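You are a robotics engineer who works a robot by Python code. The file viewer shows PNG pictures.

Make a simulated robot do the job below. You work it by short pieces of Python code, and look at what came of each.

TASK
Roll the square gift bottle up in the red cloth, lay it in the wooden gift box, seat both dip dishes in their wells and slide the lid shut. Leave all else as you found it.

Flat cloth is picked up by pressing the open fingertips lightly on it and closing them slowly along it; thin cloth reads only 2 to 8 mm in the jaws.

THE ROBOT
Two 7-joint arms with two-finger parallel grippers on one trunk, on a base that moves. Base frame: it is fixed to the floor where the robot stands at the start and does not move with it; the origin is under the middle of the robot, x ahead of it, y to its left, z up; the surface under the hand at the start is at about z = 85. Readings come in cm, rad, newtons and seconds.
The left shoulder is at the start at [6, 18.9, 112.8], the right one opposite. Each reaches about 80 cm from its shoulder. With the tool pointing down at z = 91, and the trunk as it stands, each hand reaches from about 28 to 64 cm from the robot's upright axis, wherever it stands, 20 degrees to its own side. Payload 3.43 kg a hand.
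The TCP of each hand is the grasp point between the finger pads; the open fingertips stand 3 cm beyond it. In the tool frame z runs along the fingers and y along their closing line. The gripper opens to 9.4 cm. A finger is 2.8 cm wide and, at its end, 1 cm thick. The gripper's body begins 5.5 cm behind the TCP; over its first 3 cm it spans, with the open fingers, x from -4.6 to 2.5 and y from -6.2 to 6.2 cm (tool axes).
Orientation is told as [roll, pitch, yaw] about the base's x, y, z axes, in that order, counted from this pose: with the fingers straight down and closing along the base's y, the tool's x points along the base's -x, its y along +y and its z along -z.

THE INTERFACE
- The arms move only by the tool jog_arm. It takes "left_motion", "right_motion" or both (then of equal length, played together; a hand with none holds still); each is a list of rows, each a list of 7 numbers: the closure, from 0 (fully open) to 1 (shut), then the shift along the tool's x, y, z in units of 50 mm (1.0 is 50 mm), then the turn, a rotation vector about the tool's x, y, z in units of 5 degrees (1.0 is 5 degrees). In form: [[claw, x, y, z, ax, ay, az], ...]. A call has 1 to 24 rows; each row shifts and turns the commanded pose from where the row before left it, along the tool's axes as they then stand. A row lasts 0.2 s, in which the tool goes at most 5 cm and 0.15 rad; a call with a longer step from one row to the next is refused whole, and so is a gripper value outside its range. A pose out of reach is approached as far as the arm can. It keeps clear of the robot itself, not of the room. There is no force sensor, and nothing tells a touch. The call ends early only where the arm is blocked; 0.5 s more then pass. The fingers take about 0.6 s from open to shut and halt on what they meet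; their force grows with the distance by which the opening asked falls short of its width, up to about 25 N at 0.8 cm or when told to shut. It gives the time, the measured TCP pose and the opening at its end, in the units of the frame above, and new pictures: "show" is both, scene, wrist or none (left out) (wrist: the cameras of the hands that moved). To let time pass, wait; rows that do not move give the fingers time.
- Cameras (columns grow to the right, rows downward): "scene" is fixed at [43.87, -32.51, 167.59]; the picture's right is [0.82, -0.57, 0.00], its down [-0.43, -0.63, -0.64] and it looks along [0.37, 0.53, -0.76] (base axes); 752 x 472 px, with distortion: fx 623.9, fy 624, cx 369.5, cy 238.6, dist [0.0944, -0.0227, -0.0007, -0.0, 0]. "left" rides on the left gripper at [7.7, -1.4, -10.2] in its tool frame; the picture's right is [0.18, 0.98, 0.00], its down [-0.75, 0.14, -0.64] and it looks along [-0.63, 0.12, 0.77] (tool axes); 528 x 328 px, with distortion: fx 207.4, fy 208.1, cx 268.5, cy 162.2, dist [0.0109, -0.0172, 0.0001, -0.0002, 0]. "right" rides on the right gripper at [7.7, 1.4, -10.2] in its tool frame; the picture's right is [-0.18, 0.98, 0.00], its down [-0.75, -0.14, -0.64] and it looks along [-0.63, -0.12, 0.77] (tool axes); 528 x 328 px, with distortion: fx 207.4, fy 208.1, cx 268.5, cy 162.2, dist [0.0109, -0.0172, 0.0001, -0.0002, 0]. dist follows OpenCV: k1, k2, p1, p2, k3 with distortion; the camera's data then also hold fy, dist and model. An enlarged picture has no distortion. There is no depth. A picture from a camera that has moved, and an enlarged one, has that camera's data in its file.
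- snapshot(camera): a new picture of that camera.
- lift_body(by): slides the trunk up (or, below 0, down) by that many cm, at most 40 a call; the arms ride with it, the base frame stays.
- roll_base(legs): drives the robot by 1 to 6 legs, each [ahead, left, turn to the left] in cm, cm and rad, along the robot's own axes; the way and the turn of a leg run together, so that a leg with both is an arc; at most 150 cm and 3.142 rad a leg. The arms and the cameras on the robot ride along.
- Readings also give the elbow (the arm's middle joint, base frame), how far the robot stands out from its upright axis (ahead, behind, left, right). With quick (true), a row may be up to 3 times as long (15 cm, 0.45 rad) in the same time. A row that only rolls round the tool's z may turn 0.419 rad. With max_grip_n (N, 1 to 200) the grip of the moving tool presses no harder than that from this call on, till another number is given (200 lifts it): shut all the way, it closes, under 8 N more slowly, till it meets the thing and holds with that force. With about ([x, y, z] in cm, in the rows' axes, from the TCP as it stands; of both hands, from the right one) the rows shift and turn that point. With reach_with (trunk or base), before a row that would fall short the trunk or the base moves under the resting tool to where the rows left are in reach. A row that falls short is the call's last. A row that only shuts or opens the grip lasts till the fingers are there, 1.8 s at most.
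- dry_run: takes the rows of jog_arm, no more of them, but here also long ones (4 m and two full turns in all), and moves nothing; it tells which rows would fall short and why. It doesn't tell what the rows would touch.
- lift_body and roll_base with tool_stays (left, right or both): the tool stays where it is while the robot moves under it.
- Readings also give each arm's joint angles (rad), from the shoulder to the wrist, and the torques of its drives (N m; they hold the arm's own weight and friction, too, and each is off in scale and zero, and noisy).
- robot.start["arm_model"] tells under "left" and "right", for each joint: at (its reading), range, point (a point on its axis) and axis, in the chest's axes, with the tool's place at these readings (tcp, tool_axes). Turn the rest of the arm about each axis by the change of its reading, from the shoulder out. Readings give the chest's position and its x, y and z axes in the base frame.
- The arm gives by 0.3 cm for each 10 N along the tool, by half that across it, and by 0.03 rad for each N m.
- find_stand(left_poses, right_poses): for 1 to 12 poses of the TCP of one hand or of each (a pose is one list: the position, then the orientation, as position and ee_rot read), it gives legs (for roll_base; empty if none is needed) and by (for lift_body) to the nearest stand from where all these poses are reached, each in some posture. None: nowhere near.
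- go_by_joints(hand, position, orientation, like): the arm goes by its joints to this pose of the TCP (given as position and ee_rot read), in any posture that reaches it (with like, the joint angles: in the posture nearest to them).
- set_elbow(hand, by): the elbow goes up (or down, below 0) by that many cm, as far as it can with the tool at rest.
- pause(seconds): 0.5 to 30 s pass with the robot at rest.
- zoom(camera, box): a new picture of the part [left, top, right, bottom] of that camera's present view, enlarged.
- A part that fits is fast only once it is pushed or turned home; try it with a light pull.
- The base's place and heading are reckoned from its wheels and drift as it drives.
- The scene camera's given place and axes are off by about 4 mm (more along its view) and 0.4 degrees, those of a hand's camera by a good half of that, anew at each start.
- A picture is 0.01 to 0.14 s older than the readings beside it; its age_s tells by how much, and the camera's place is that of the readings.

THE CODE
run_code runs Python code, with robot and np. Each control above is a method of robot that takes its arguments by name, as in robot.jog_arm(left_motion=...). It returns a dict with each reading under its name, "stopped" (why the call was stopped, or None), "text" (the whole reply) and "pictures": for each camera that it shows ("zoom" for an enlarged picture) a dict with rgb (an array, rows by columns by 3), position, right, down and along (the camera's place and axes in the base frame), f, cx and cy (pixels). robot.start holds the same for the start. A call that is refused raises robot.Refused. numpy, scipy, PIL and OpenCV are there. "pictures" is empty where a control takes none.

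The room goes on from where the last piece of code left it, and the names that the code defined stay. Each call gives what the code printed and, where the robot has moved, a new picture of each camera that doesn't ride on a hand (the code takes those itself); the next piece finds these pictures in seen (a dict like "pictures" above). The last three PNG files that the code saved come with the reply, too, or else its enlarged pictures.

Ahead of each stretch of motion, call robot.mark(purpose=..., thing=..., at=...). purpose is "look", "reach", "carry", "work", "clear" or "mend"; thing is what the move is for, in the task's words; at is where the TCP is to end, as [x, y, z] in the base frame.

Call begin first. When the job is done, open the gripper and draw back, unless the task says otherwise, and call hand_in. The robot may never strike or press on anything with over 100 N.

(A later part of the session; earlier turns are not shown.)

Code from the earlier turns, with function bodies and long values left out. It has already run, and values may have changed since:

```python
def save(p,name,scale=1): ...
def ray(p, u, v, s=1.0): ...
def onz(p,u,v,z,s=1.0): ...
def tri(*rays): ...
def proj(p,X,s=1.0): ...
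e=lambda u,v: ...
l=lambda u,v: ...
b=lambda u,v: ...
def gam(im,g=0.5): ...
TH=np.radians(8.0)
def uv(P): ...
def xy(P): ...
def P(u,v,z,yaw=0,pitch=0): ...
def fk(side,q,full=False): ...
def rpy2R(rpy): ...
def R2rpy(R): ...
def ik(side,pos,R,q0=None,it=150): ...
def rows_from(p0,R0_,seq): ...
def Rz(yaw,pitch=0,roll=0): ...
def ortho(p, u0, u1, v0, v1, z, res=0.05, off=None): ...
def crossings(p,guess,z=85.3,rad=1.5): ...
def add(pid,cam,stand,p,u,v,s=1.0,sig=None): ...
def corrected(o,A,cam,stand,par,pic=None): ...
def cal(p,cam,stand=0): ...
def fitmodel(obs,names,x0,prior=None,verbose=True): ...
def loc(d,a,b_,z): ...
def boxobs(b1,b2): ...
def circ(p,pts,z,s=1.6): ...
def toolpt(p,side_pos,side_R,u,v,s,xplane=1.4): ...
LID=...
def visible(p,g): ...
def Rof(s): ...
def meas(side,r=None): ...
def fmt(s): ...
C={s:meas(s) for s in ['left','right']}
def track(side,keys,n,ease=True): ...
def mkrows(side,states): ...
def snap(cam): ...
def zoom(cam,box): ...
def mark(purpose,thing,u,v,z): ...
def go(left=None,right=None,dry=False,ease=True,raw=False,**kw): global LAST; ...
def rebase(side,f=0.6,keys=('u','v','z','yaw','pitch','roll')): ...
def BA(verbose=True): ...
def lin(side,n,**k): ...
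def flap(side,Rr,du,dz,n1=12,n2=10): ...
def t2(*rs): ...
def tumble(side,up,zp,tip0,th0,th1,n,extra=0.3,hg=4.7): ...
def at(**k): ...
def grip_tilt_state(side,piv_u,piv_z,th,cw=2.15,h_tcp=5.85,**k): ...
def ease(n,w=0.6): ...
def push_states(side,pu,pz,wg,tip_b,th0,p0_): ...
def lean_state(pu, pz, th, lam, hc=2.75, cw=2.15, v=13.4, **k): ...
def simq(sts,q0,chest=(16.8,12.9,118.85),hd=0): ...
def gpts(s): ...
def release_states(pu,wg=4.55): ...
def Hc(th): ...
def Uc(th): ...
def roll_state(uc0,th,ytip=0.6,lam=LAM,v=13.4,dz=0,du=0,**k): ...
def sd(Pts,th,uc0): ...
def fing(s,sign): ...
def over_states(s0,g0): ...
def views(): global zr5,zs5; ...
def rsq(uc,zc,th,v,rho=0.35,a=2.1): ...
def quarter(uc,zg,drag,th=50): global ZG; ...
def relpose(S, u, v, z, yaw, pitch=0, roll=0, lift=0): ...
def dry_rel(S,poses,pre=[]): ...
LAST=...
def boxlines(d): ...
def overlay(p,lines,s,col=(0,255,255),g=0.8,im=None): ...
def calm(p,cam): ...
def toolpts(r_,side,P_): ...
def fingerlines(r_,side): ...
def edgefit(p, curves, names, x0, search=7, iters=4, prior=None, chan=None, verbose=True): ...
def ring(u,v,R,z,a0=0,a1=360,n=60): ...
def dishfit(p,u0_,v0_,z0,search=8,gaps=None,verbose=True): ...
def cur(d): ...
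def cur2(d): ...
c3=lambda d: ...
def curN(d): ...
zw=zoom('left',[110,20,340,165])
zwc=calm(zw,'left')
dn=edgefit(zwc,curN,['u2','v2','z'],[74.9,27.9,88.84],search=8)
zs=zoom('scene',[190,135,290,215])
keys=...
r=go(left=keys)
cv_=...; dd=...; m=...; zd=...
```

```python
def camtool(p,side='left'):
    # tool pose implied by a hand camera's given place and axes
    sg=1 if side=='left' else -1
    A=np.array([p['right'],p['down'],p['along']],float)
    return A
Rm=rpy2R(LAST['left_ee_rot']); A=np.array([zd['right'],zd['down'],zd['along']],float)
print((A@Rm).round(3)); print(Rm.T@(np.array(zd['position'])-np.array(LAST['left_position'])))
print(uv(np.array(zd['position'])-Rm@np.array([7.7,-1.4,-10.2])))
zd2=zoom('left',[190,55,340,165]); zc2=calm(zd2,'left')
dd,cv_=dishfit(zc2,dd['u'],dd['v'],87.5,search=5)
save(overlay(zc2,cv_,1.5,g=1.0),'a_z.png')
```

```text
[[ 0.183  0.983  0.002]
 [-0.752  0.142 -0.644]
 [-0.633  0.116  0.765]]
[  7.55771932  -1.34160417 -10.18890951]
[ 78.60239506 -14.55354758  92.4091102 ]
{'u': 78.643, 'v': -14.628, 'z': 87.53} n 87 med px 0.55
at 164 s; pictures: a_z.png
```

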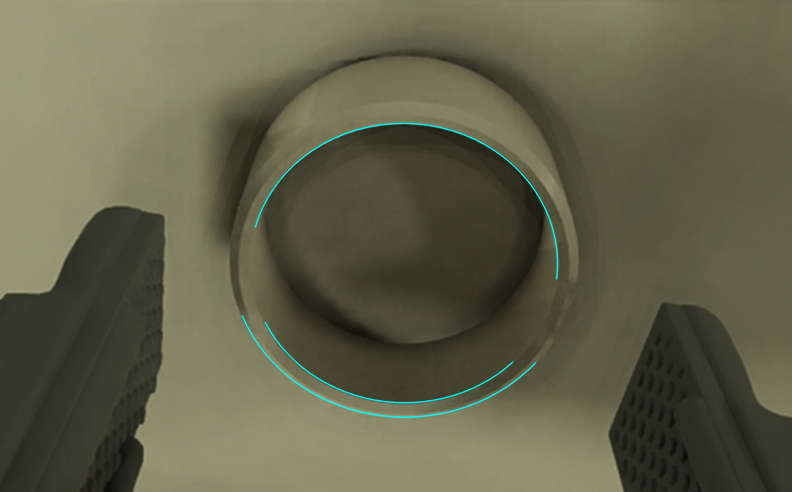

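```python
mark('reach','dip dish',78.65,-14.58,89.25)
r=go(left=[(3,dict(u=78.65,v=-14.58,z=89.3,gap=7.4)),(4,dict(z=89.25,gap=6.8)),(6,dict(gap=5.5)),(7,dict(gap=5.5))])
m=meas('left')
zd=zoom('left',[190,75,340,185]); zc=calm(zd,'left')
def itcp(p,side='left'):
    Rm=rpy2R(LAST[side+'_ee_rot']); return uv(np.array(p['position'])-Rm@np.array([7.7,-1.4 if side=='left' else 1.4,-10.2]))
T_=itcp(zd); print(T_)
dd,cv_=dishfit(zc,T_[0],T_[1],T_[2]-1.8,search=8)
save(overlay(zc,cv_,1.5),'a_z.png')
```

```text
t 166.6 stopped None
left cmd  u=78.65 v=-14.58 z=89.25 yaw=0.00 pitch=-0.40 roll=0.00 gap=5.50
left meas u=78.56 v=-14.66 z=89.30 yaw=-0.09 pitch=-0.34 roll=0.11 gap=6.00 tq [0.19, -16.73, -10.33, -5.06, 0.04, -0.01, 0.0]
[ 78.58287158 -14.68501396  89.32920367]
{'u': 78.533, 'v': -14.642, 'z': 87.462} n 97 med px 0.75
at 167 s; pictures: scene, a_z.png
```

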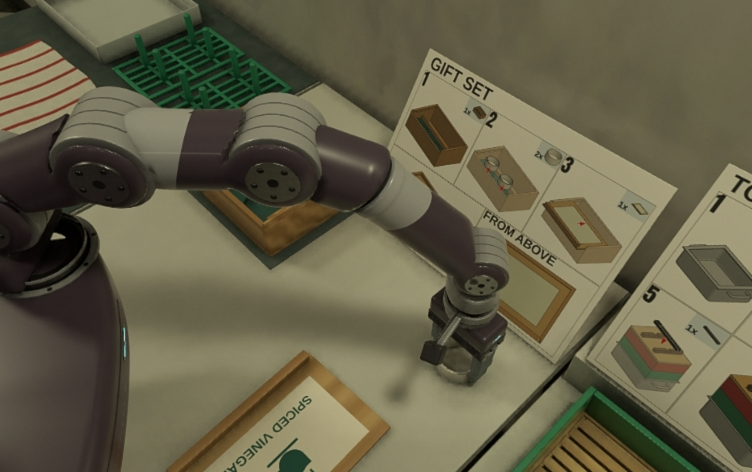

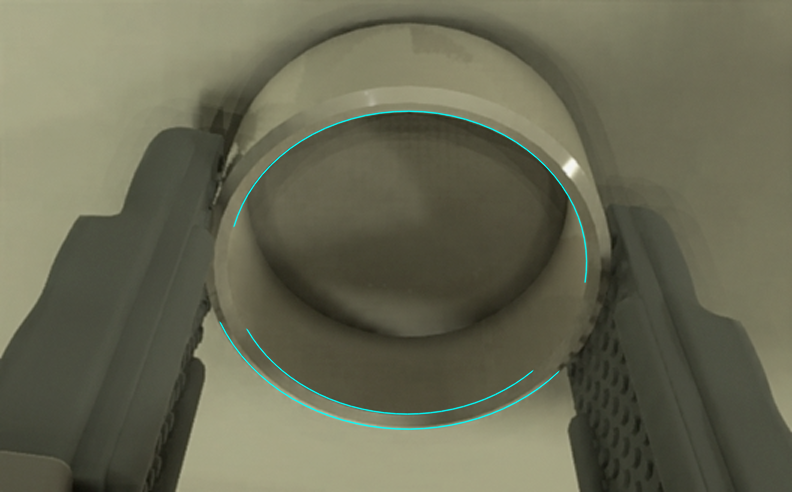

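```python
mark('carry','dip dish',74.97,27.94,92.0)
keys=[(2,dict(u=78.6,v=-14.3,z=91.5)),(5,dict(u=77.8,v=-6.0,z=97.3)),(9,dict(u=76.0,v=12.0,z=99.7)),(12,dict(u=75.1,v=24.5,z=99.6)),(14,dict(u=74.97,v=27.8,z=98.3)),(15,dict(v=27.94,z=97.0)),(18,dict(z=93.75))]
r=go(left=keys)
if r:
    m=meas('left')
    zw=zoom('left',[195,55,470,225]); zwc=calm(zw,'left'); T_=itcp(zw); print(T_)
    dd,cv_=dishfit(zwc,T_[0],T_[1],T_[2]-1.87,search=6)
    d1,cv1=dishfit(zwc,74.85,38.2,90.4,search=8)
    save(overlay(zwc,cv_+cv1+[ring(d1['u']-0.03,d1['v']-10.335,3.19,d1['z']-1.46)],1.8,g=0.6),'a_w.png')
    zs=zoom('scene',[215,150,315,225]); save(gam(zs['rgb'],0.7),'a_s.png',1.3)
```

```text
t 171.4 stopped None
left cmd  u=74.97 v=27.94 z=93.75 yaw=0.00 pitch=-0.40 roll=0.00 gap=5.50
left meas u=74.90 v=27.82 z=93.81 yaw=-0.27 pitch=-0.11 roll=-0.00 gap=6.00 tq [0.52, -11.51, -7.78, -2.65, 0.07, 0.04, 0.01]
[75.02166017 27.80595943 93.96542039]
{'u': 74.985, 'v': 27.827, 'z': 92.13} n 96 med px 0.26
{'u': 75.003, 'v': 38.33, 'z': 90.465} n 95 med px 0.18
at 171 s; pictures: scene, a_w.png, a_s.png
```

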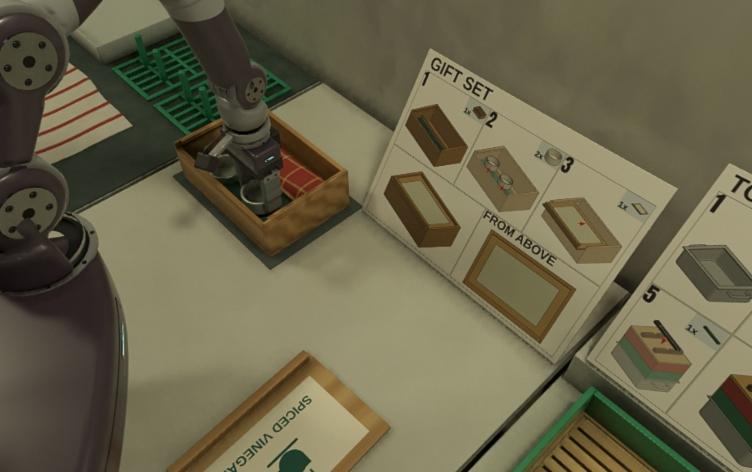

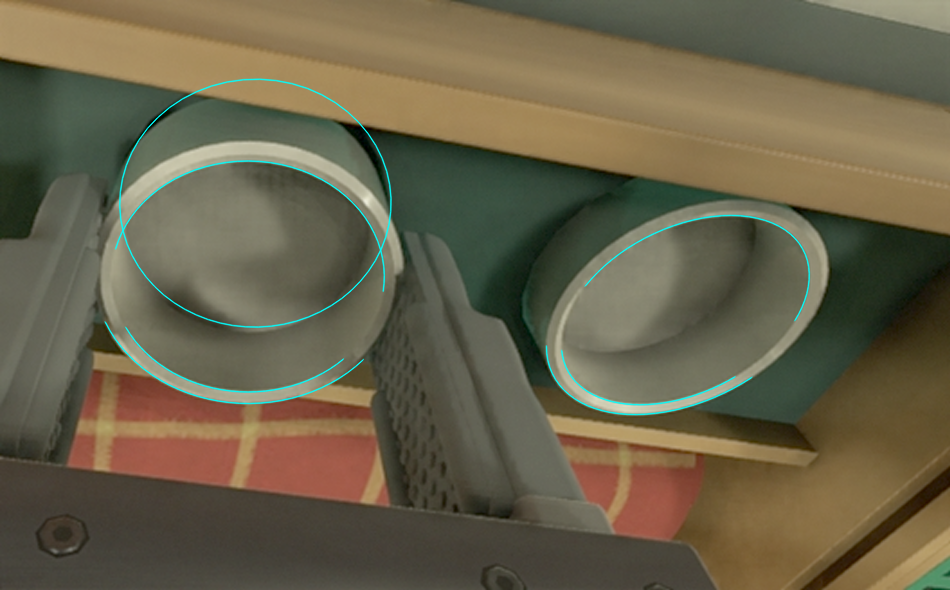

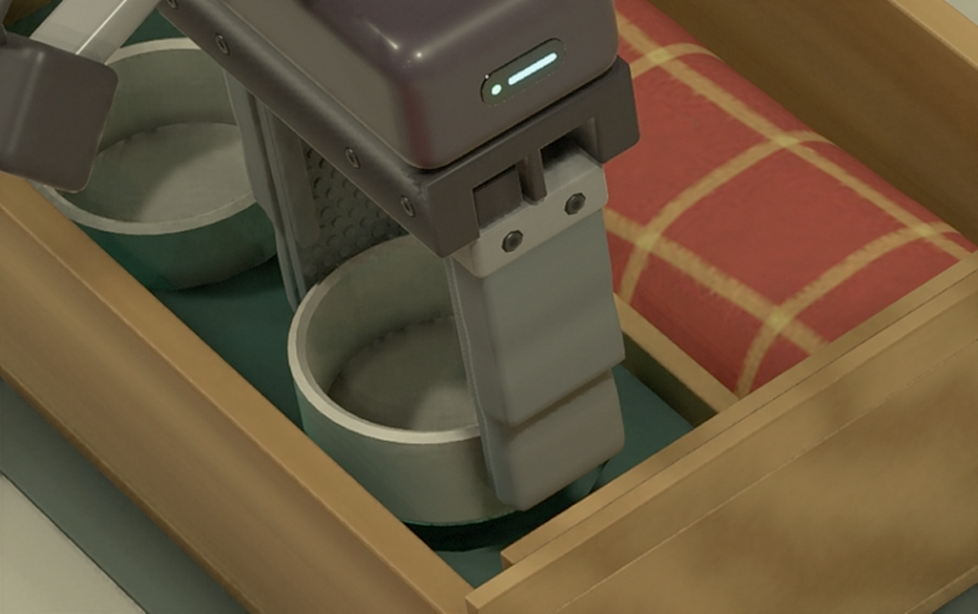

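```python
zw2=zoom('left',[205,60,335,145]); zw2c=calm(zw2,'left')
zfo=d1['z']-1.46
c3=lambda d:[(ring(d['u'],d['v'],3.19,zfo,112,138,14),0),(ring(d['u'],d['v'],3.19,zfo,-148,-112,14),0)]
save(gam(zw2['rgb'],0.6),'a_w2.png',2)
lines=[ring(74.97,27.9,3.19,zfo),ring(dd['u'],dd['v'],3.1,dd['z']),ring(dd['u'],dd['v'],3.1,dd['z']-2.45,90,270)]
save(overlay(zw2c,lines,2,g=0.6),'a_w.png')
```

```text
at 171 s; pictures: a_w2.png, a_w.png
```

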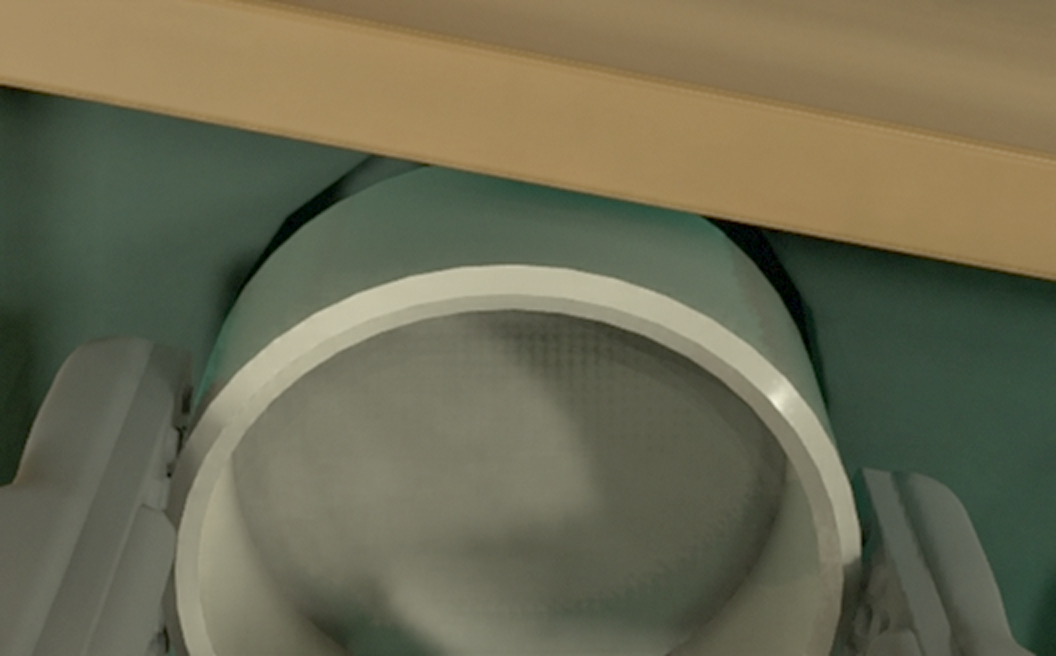

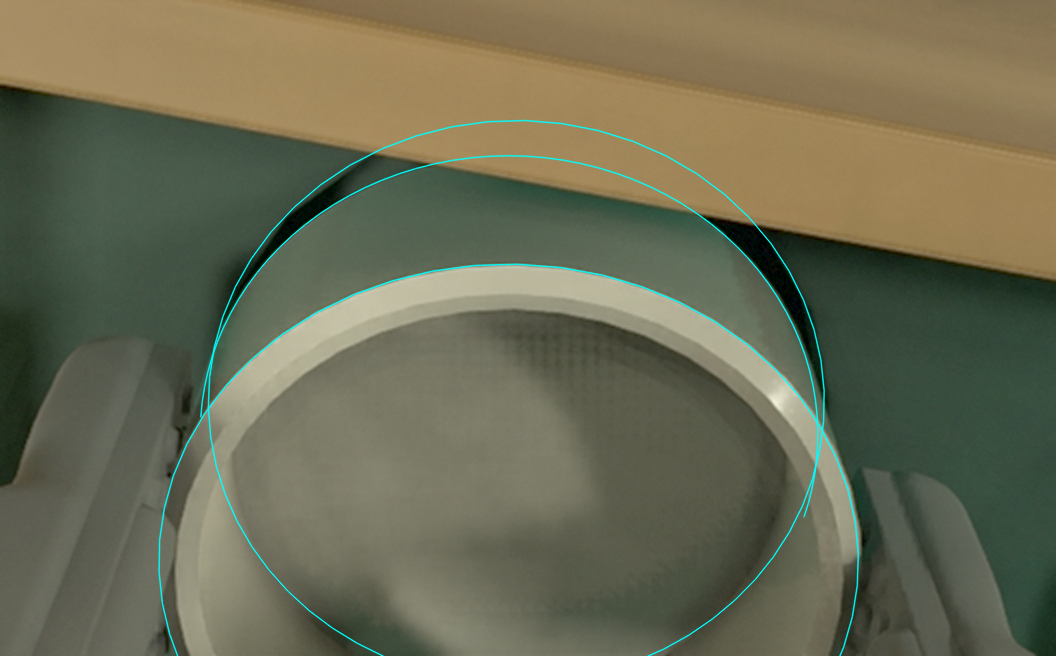

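```python
r=go(left=[(1,dict(u=75.0,v=28.0,z=93.5)),(6,dict(z=92.1)),(8,dict(z=91.8))])
m=meas('left')
zw=zoom('left',[195,55,470,225]); zwc=calm(zw,'left'); T_=itcp(zw); print(T_)
dd,cv_=dishfit(zwc,T_[0],T_[1],T_[2]-1.87,search=6)
d1,cv1=dishfit(zwc,dd['u'],dd['v']+10.35,dd['z'],search=8)
print('rim diff',dd['z']-d1['z'])
save(overlay(zwc,cv_+cv1,1.8,g=0.6),'a_w.png')
zs=zoom('scene',[215,160,305,225]); save(gam(zs['rgb'],0.7),'a_s.png',1.3)
```

```text
t 173.2 stopped None
left cmd  u=75.00 v=28.00 z=91.80 yaw=0.00 pitch=-0.40 roll=0.00 gap=5.50
left meas u=74.91 v=27.99 z=92.14 yaw=-0.09 pitch=-0.17 roll=-0.00 gap=6.00 tq [-0.4, -8.88, -6.49, -3.13, 0.05, -0.44, 0.02]
[75.08959172 27.981993   92.06314587]
{'u': 75.074, 'v': 27.996, 'z': 90.263} n 95 med px 0.25
{'u': 74.635, 'v': 37.343, 'z': 91.127} n 81 med px 0.94
rim diff -0.8646017322471522
at 173 s; pictures: scene, a_w.png, a_s.png
```

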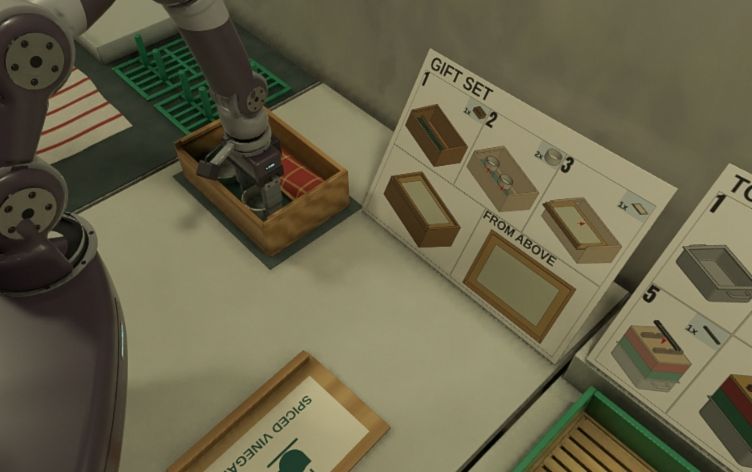

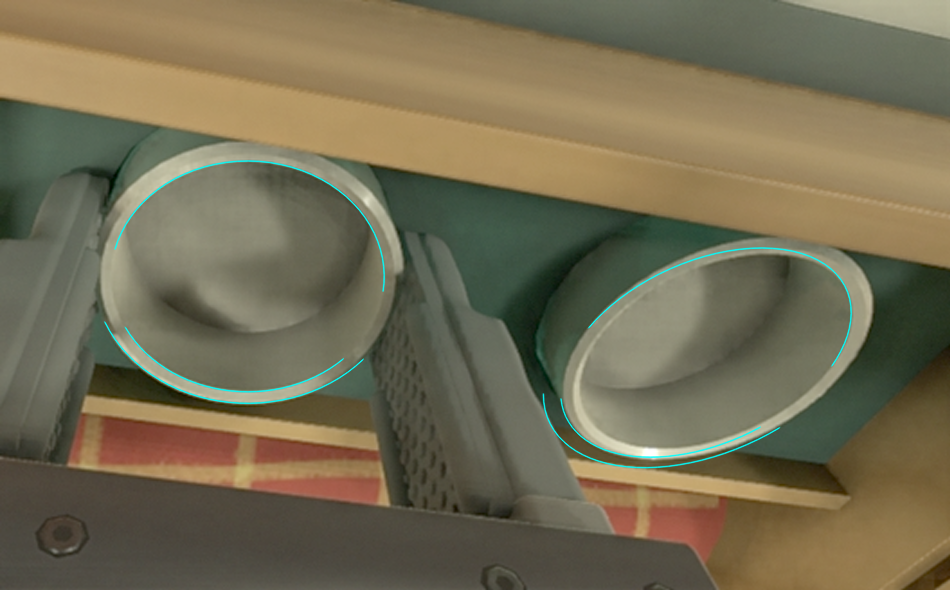

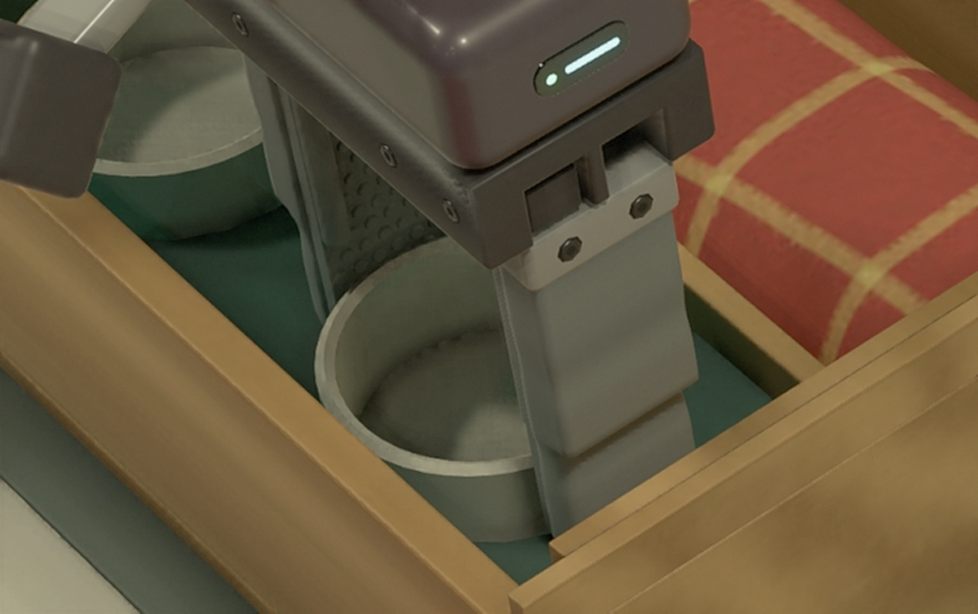

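```python
mark('clear','dip dish',74.6,28.0,98.5)
r=go(left=[(1,dict(z=92.05,gap=5.8)),(3,dict(z=92.2,gap=7.3)),(4,dict(z=92.7,gap=7.4)),(8,dict(u=74.6,v=28.0,z=98.8,gap=7.4))])
m=meas('left')
zw=zoom('left',[190,30,430,180]); zwc=calm(zw,'left'); T_=itcp(zw); print(T_)
dd,cv_=dishfit(zwc,74.95,27.9,90.4,search=8)
d1,cv1=dishfit(zwc,dd['u'],dd['v']+10.4,dd['z'],search=5)
print('rim diff',dd['z']-d1['z'])
save(overlay(zwc,cv_+cv1,1.8,g=0.6),'a_w.png')
zs=zoom('scene',[170,90,360,270]); save(gam(zs['rgb'],0.7),'a_s.png',1.6)
```

```text
t 175.4 stopped None
left cmd  u=74.60 v=28.00 z=98.80 yaw=0.00 pitch=-0.40 roll=0.00 gap=7.40
left meas u=74.56 v=27.99 z=98.86 yaw=-0.09 pitch=-0.29 roll=-0.00 gap=7.32 tq [-0.32, -9.77, -7.96, -3.63, -0.03, 0.09, 0.05]
[74.61340416 28.04164379 98.77862734]
{'u': 74.589, 'v': 27.93, 'z': 91.414} n 73 med px 0.65
{'u': 74.592, 'v': 38.184, 'z': 91.455} n 43 med px 1.17
rim diff -0.040568562008076015
at 175 s; pictures: scene, a_w.png, a_s.png
```

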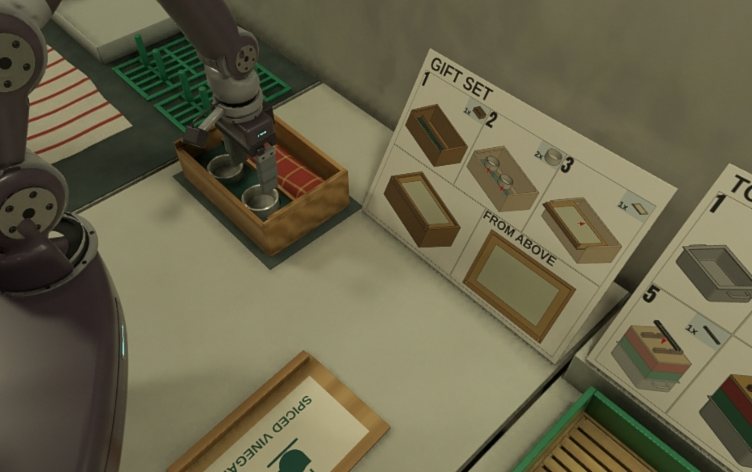

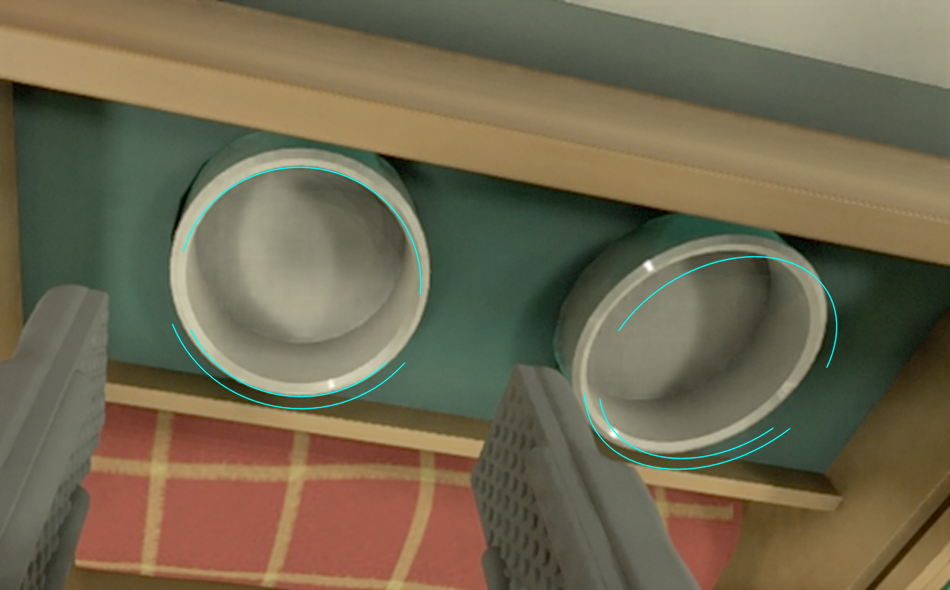

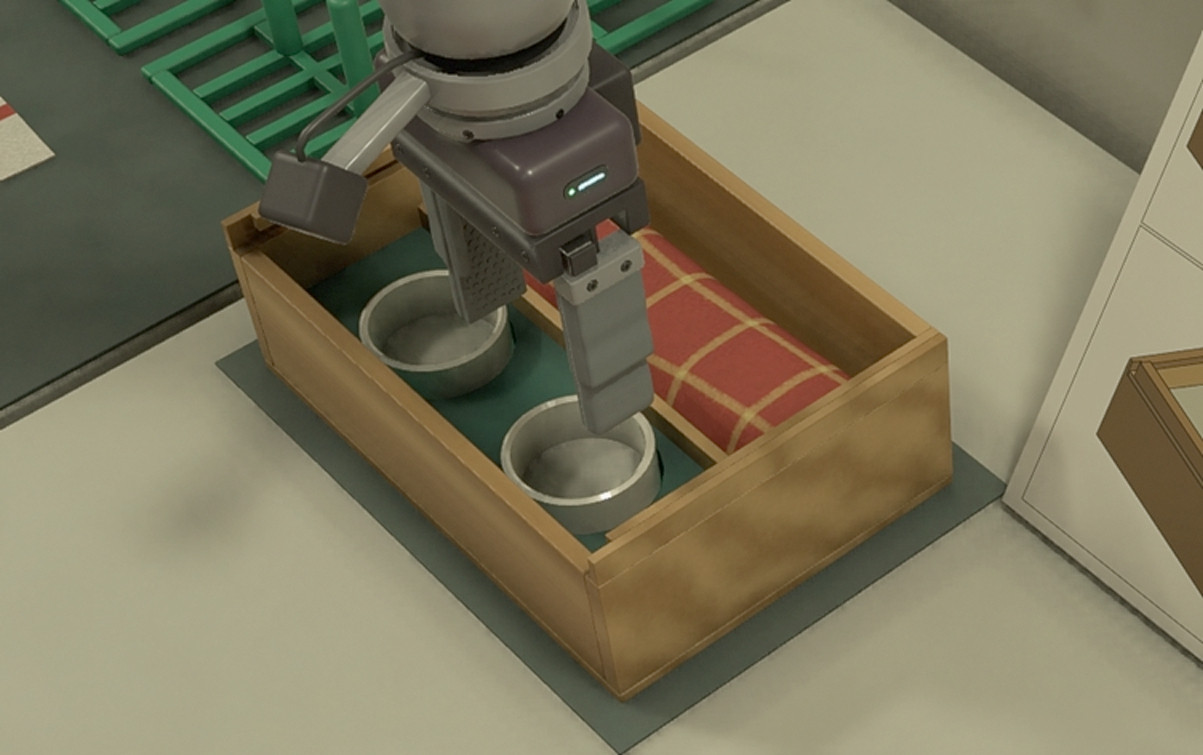

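```python
def rimfit(p,u0,v0,z0,search=8,pol=1,tilt=False):
    def cur(d):
        o=[]
        for R,pl_,a0,a1 in [(2.745,pol,0,355),(3.1,-pol,-80,80)]:
            X=ring(d['u'],d['v'],R,d['z'],a0,a1,60)
            if tilt:
                a=np.radians(np.linspace(a0,a1,60)); X[:,2]+=R*(np.cos(a)*d['tu']+np.sin(a)*d['tv'])
            o.append((X,pl_))
        return o
    d=edgefit(p,cur,['u','v','z']+(['tu','tv'] if tilt else []),[u0,v0,z0]+([0,0] if tilt else []),search=search,iters=6); return d,[c[0] for c in cur(d)]
for pol in (1,-1):
    a,ca=rimfit(zwc,74.95,27.9,90.4,pol=pol); b,cb=rimfit(zwc,74.95,38.3,90.4,pol=pol)
    save(overlay(zwc,ca+cb,1.5,g=0.6),f'a_w{pol+1}.png')
```

```text
{'u': 73.926, 'v': 27.811, 'z': 92.518} n 77 med px 0.3
{'u': 73.926, 'v': 36.922, 'z': 92.485} n 75 med px 0.32
{'u': 74.892, 'v': 27.968, 'z': 90.278} n 115 med px 0.17
{'u': 74.904, 'v': 38.325, 'z': 90.218} n 109 med px 0.19
at 175 s; pictures: a_w2.png, a_w0.png
```

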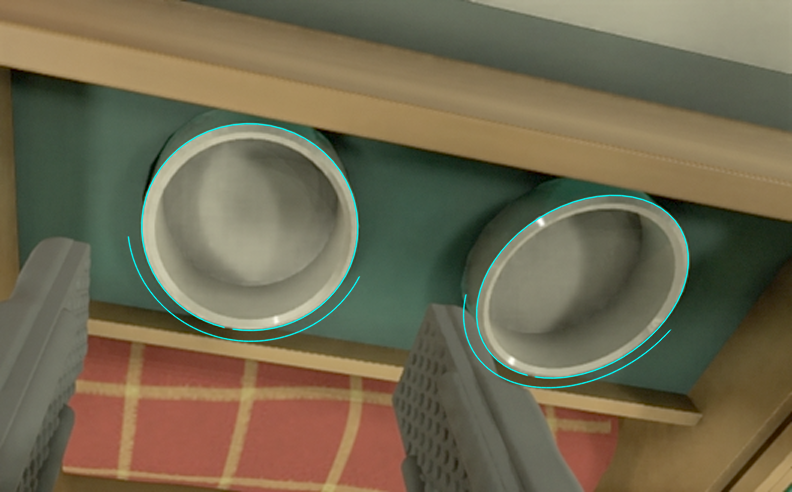

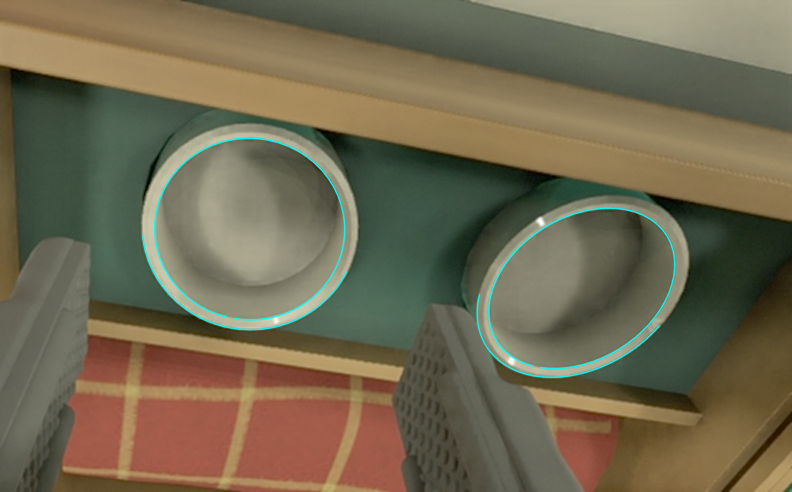

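```python
print(LID)
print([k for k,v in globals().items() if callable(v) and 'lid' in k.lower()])
zl=zoom('scene',[150,330,400,472]); zlc=cal(zl,'scene'); save(gam(zl['rgb'],0.7),'a_l.png',1.7)
zcard=zoom('scene',[440,170,640,350]); save(gam(zcard['rgb'],0.7),'a_c.png',1.9)
print(LAST['text'])
```

```text
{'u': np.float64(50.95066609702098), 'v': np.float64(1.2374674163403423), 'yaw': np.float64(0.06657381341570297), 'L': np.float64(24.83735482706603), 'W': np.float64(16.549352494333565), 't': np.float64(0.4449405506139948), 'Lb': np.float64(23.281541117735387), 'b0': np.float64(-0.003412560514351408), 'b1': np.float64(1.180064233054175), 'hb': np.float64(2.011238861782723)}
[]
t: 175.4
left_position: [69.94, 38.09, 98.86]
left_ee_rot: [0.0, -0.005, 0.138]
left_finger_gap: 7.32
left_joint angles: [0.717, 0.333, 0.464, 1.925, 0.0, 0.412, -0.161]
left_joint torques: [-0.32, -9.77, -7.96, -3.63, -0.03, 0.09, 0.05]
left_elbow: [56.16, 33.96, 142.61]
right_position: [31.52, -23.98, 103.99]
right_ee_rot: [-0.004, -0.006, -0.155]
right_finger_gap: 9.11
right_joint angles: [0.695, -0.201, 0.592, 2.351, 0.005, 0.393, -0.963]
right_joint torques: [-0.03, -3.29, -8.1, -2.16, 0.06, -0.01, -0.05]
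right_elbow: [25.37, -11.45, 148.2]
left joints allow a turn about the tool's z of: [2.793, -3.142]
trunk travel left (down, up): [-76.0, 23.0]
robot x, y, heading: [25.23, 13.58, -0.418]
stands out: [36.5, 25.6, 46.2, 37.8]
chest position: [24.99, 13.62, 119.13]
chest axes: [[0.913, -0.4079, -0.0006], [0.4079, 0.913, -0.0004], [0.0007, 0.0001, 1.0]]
at 175 s; pictures: a_l.png, a_c.png
```

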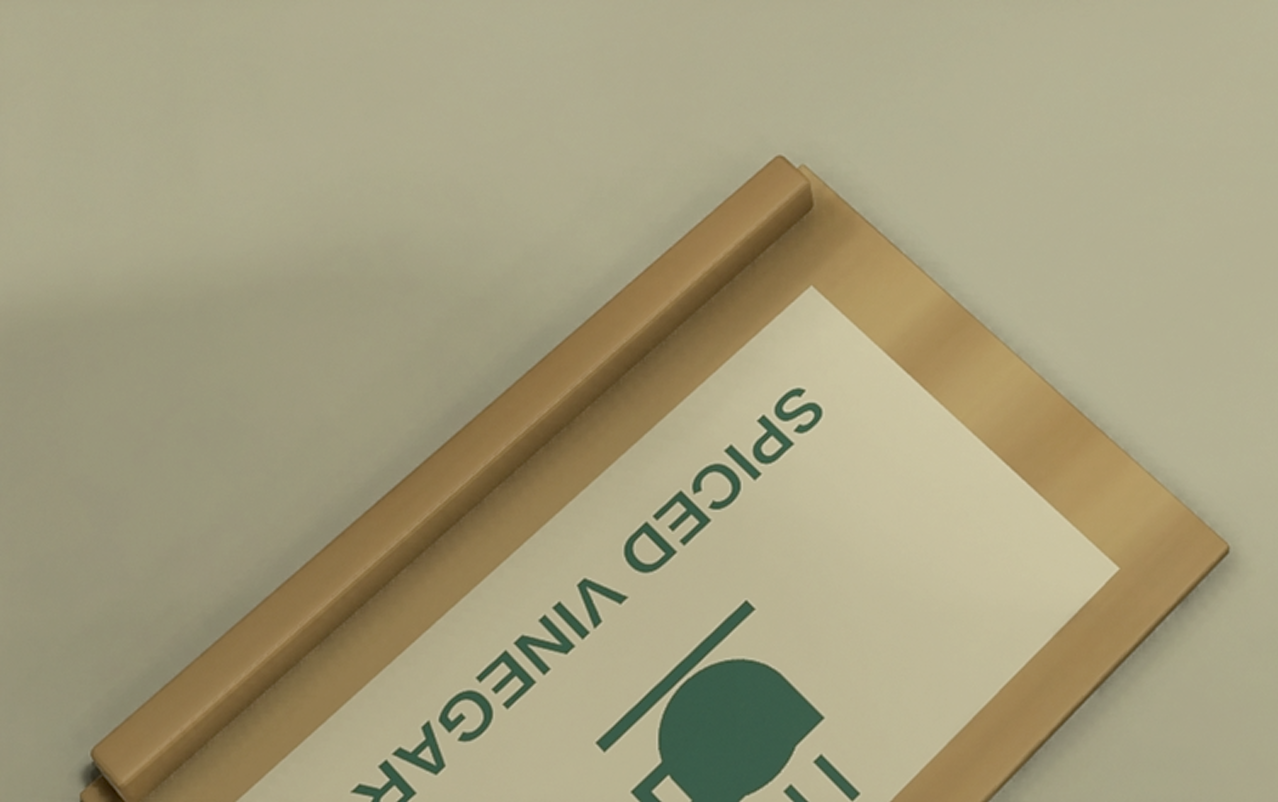

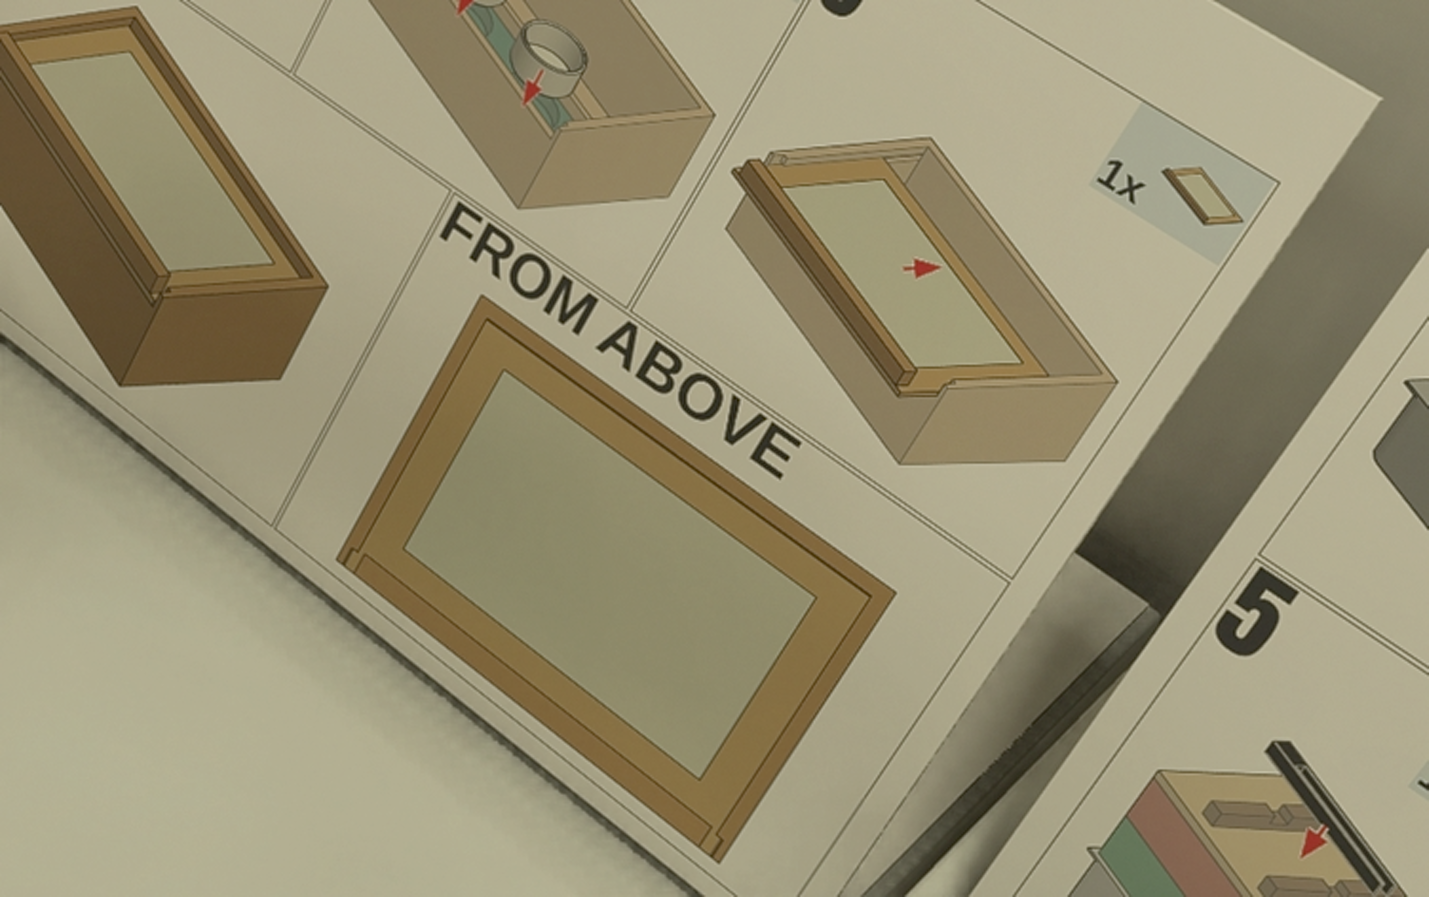

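```python
ch=LAST['robot x, y, heading']; print(ch, uv([ch[0],ch[1],0]))
def lidpt(d,a,b,z):
    # a along the bar, b from the bar's outer face into the plate, z above the underside
    c,s=np.cos(d['yaw']),np.sin(d['yaw'])
    return xy([d['u']+c*a+s*b,d['v']+s*a-c*b,d['z0']+z])
def lidcurves(d,n=30):
    L2=d['L']/2;B2=d['Lb']/2
    def seg(a,b): return np.array([lidpt(d,*(np.array(a)*(1-f)+np.array(b)*f)) for f in np.linspace(0.04,0.96,n)])
    return [seg((-B2,0,d['hb']),(B2,0,d['hb'])), seg((L2,0,d['t']),(L2,d['W'],d['t'])), seg((L2,d['W'],0),(0,d['W'],0)),
            seg((B2,0,d['hb']),(B2,d['b1'],d['hb'])), seg((-B2,0,d['hb']),(-B2,d['b1'],d['hb'])), seg((-B2,d['b1'],d['t']),(B2,d['b1'],d['t'])), seg((-B2,d['b1'],d['hb']),(B2,d['b1'],d['hb']))]
L0={k:float(v) for k,v in LID.items()}; L0['z0']=84.87
save(overlay(zlc,lidcurves(L0),1.7),'a_l.png')
path=[(52,3,96,3.8),(51,0.65,92,3.8),(51,0.65,88.6,3.8),(51,1,94,4),(52,8,97,25),(52.5,17,97,55),(52.5,26,97,80),(52.5,33.3,97,90.3),(54,33.3,95.7,90.3),(60,33.3,95.7,90.3),(66,33.3,95.7,90.3),(71.2,33.3,95.7,90.3),(70,33.3,103,90.3)]
for S in [(26.5,10,-32),(20,10,-32),(16.5,10,-32),(14,10,-32),(17,13,0),(16,12,-15),(14,6,-32)]:
    print(S,dry_rel(S,path))
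```

```text
[25.23, 13.58, -0.418] [26.87443409  9.93650304  0.        ]
(26.5, 10, -32) left hand would fall short: row 6, 7, 8, 9, 10, 11 (row 6: the arm would meet the robot's body; short by 6.2 cm and 0.367 rad; another posture of the arm reaches the last pose; with reach_with the robot looks for a place from which the rows are in reach)
(20, 10, -32) every row is in reach
(16.5, 10, -32) every row is in reach
(14, 10, -32) every row is in reach
(17, 13, 0) every row is in reach
(16, 12, -15) every row is in reach
(14, 6, -32) every row is in reach
at 175 s; pictures: scene, a_l.png
```

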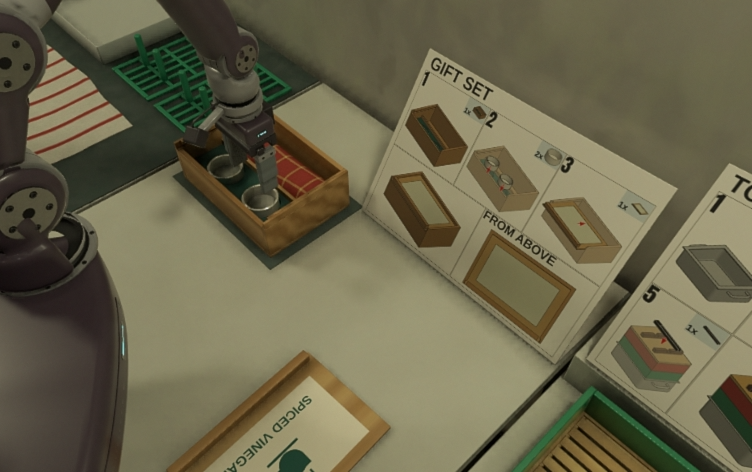

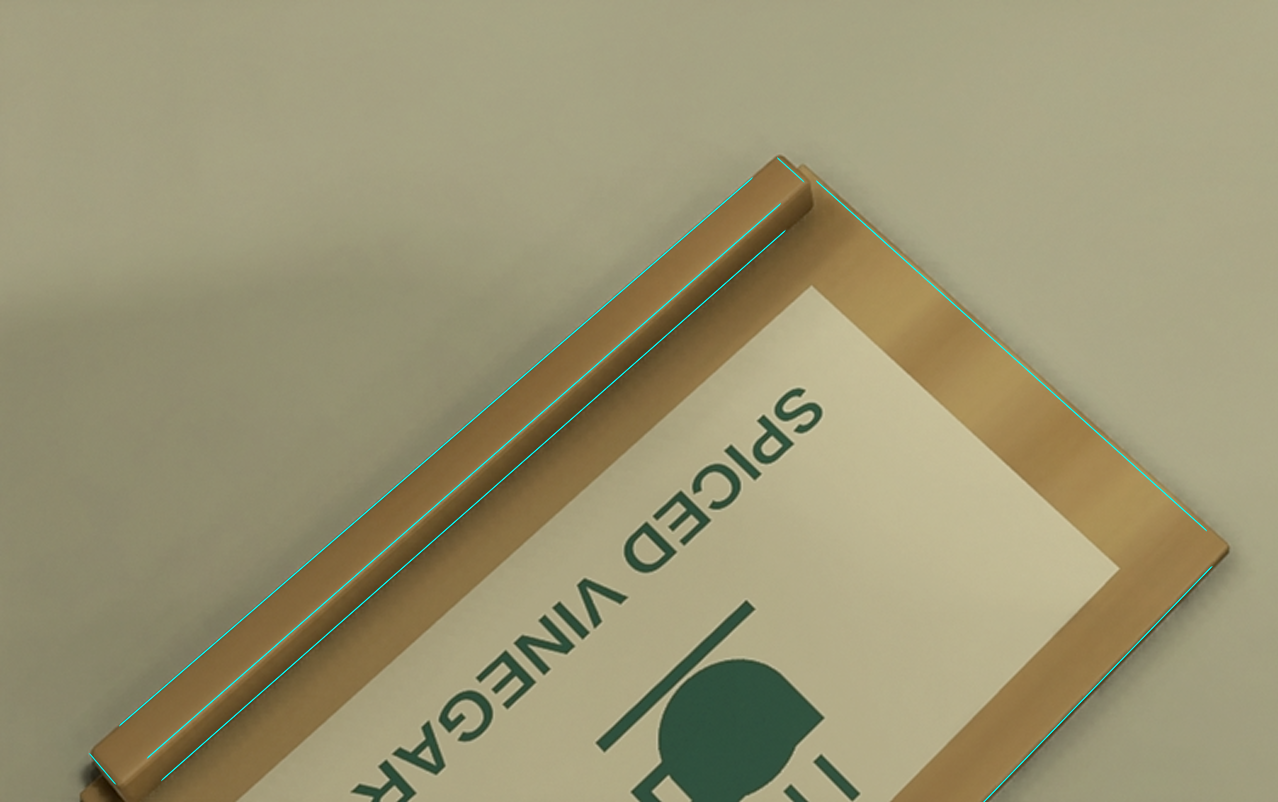

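```python
mark('reach','lid',51.0,0.4,88.7)
h=ch[2]; dxy=-9.5*np.array([np.cos(TH),np.sin(TH)])
leg=[float(np.cos(h)*dxy[0]+np.sin(h)*dxy[1]),float(-np.sin(h)*dxy[0]+np.cos(h)*dxy[1]),0.0]
print(leg)
r=robot.roll_base(legs=[leg]); LAST=r; print(r['stopped'], r['robot x, y, heading'])
ch=r['robot x, y, heading']
m=meas('left'); print(fmt(m))
C['left']=dict(C['left'],u=C['left']['u']+uv([*ch[:2],0])[0]-26.874,v=C['left']['v']+uv([*ch[:2],0])[1]-9.937,yaw=np.degrees(ch[2]-h))
print(fmt(C['left']))
C['right']=meas('right')
if not r['stopped']:
    r=go(left=[(4,dict(u=58.0,v=15.0,z=98.2,yaw=2.0,gap=6.0)),(8,dict(u=51.6,v=1.8,z=95.0,yaw=3.6,gap=4.8)),(10,dict(u=51.05,v=0.35,z=92.0,yaw=3.8,gap=4.5))])
    pl=snap('left'); plc=calm(pl,'left')
    save(overlay(plc,lidcurves(dict(L0,u=L0['u']+0.1,v=L0['v']-0.35,z0=84.95)),2.2),'a_w.png')
```

```text
[-8.060878994307107, -5.027149275597299, 0.0]
None [15.51, 12.5, -0.428]
u=64.73 v=28.04 z=98.84 yaw=-0.21 pitch=-0.40 roll=0.06 gap=7.32
u=64.82 v=28.28 z=98.80 yaw=-0.57 pitch=-0.40 roll=0.00 gap=7.40
t 179.9 stopped None
left cmd  u=51.05 v=0.35 z=92.00 yaw=3.80 pitch=-0.40 roll=0.00 gap=4.50
left meas u=51.40 v=0.18 z=92.00 yaw=3.86 pitch=-0.05 roll=0.18 gap=4.50 tq [0.15, -10.3, -7.06, -1.91, 0.04, -0.01, -0.01]
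at 180 s; pictures: scene, a_w.png
```

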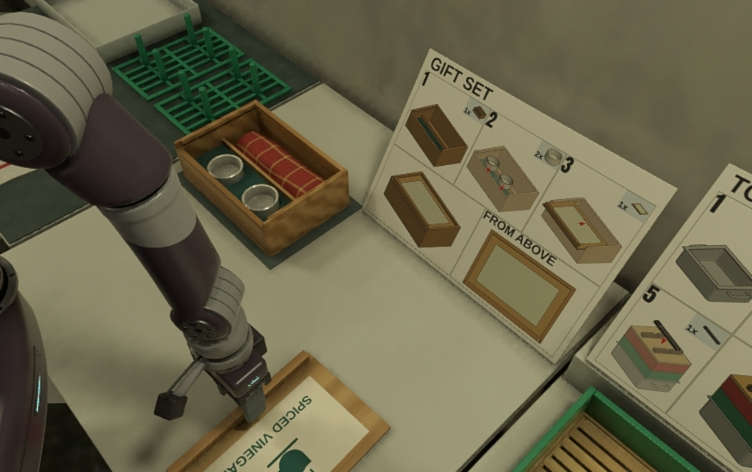

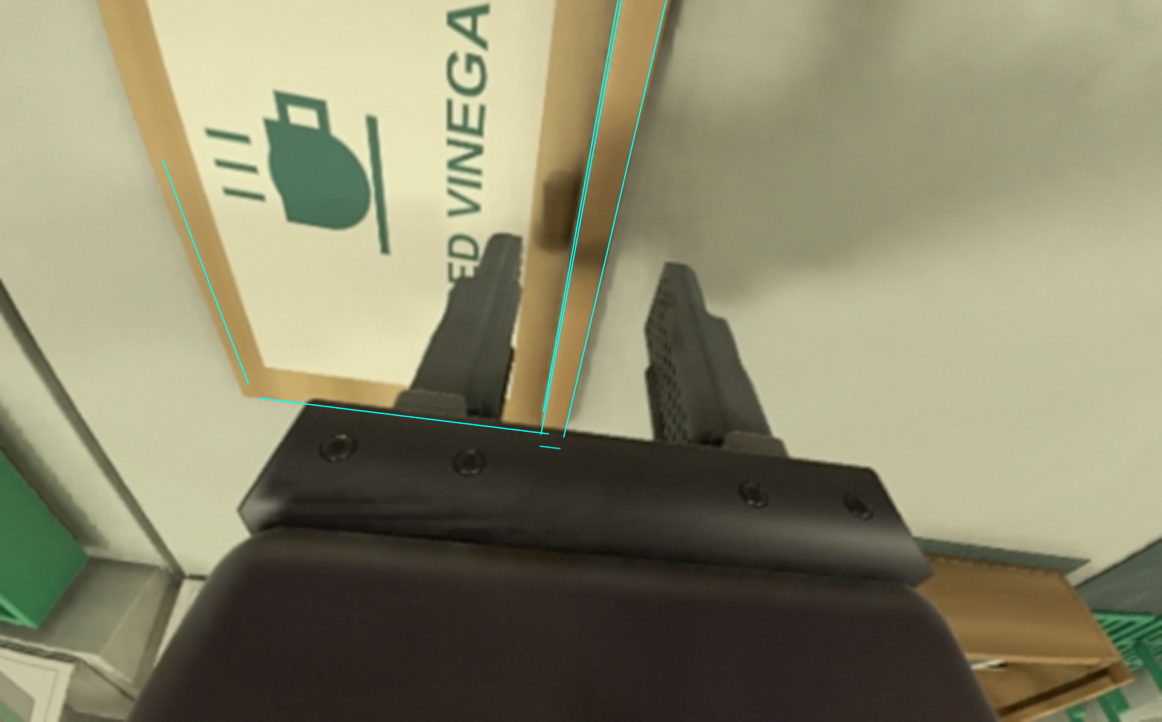

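```python
def seg_(d,a,b,n=30): return np.array([lidpt(d,*(np.array(a)*(1-f)+np.array(b)*f)) for f in np.linspace(0,1,n)])
zA=zoom('left',[40,0,330,200]); zAc=calm(zA,'left'); T_=itcp(zA); print(T_)
def curL(e):
    d=dict(L0,**e); L2=d['L']/2
    return [seg_(d,(-5,0,d['hb']),(9,0,d['hb'])), seg_(d,(-5,d['b1'],d['hb']),(9,d['b1'],d['hb'])), seg_(d,(L2,12.5,d['t']),(L2,16,d['t']),10), seg_(d,(-5,d['W'],d['t']),(11.5,d['W'],d['t']))]
e=edgefit(zAc,curL,['u','v','yaw','z0'],[L0['u']+0.1,L0['v']-0.35,L0['yaw'],84.95],search=4,prior={'z0':(84.95,0.02)})
save(overlay(zAc,curL(e),2.2),'a_w.png')
dL=dict(L0,**e); print(uv(lidpt(dL,0,0.59,1)),np.degrees(e['yaw']))
```

```text
[51.38861264  0.26535929 92.13195099]
{'u': 51.032, 'v': 0.851, 'yaw': 0.064, 'z0': 85.035} n 83 med px 0.38
[51.06931623  0.26216737 86.03457051] 3.67154428243439
at 180 s; pictures: a_w.png
```

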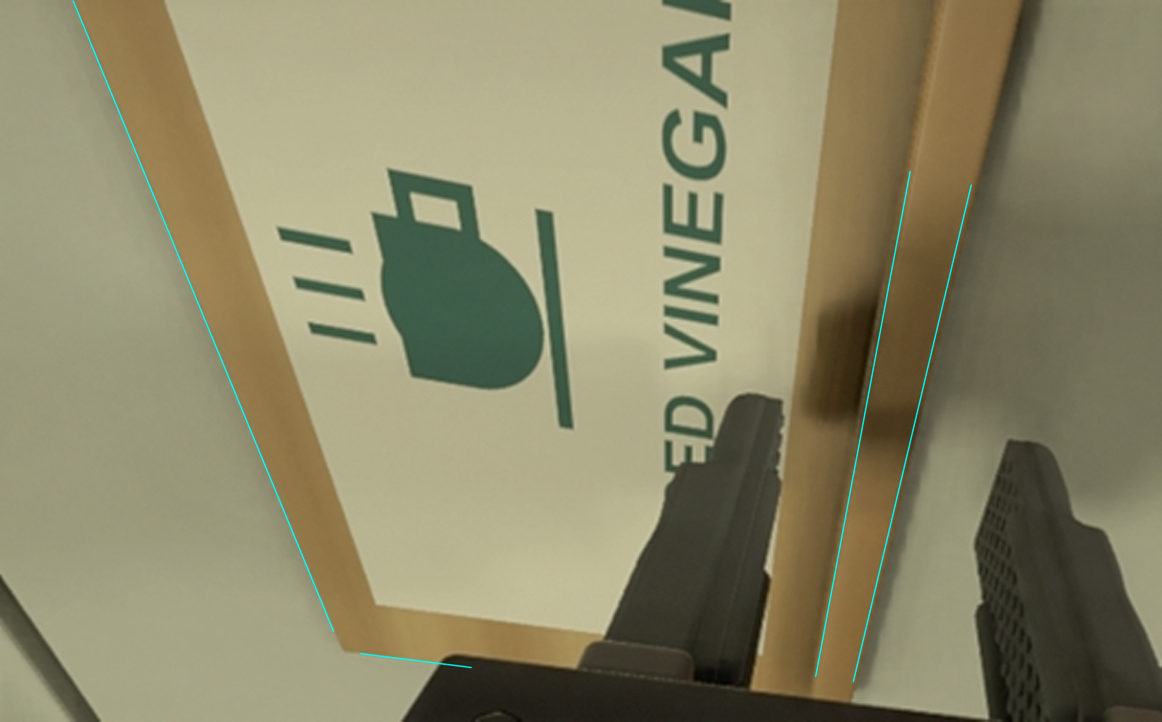

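```python
C['left']['u']+=0.32; C['left']['v']-=0.11
mark('reach','lid',51.08,0.25,88.62)
r=go(left=[(3,dict(u=51.08,v=0.25,z=88.9,gap=2.8,yaw=3.65)),(4,dict(z=88.62,gap=2.2)),(6,dict(gap=0.0)),(7,dict(gap=0.0))])
zA=zoom('left',[40,0,330,200]); zAc=calm(zA,'left'); T_=itcp(zA); print(T_)
e=edgefit(zAc,curL,['u','v','yaw','z0'],[e['u'],e['v'],e['yaw'],85.0],search=4,prior={'z0':(85.0,0.02)})
save(overlay(zAc,curL(e),2.2),'a_w.png')
zs=zoom('scene',[215,370,315,440]); save(gam(zs['rgb'],0.7),'a_s.png',1.3)
pg0=snap('left'); zg0=zA; zg0c=zAc; Lgrip=dict(L0,**e); Rgrip=dict(LAST); Tgrip=T_
```

```text
t 182.2 stopped None
left cmd  u=51.08 v=0.25 z=88.62 yaw=3.65 pitch=-0.40 roll=0.00 gap=0.00
left meas u=51.04 v=0.14 z=88.63 yaw=3.80 pitch=-0.23 roll=0.02 gap=1.36 tq [-0.06, -10.34, -6.26, -1.34, 0.01, -0.04, 0.06]
[51.15183706  0.09570933 88.63088152]
numpy/_core/fromnumeric.py:3860: RuntimeWarning: Mean of empty slice.
  return _methods._mean(a, axis=axis, dtype=dtype,
numpy/_core/_methods.py:144: RuntimeWarning: invalid value encountered in scalar divide
  ret = ret.dtype.type(ret / rcount)
{'u': 1253.452, 'v': 75.385, 'yaw': 3.715, 'z0': 85.0} n 0 med px nan
at 182 s; pictures: scene, a_w.png, a_s.png
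```

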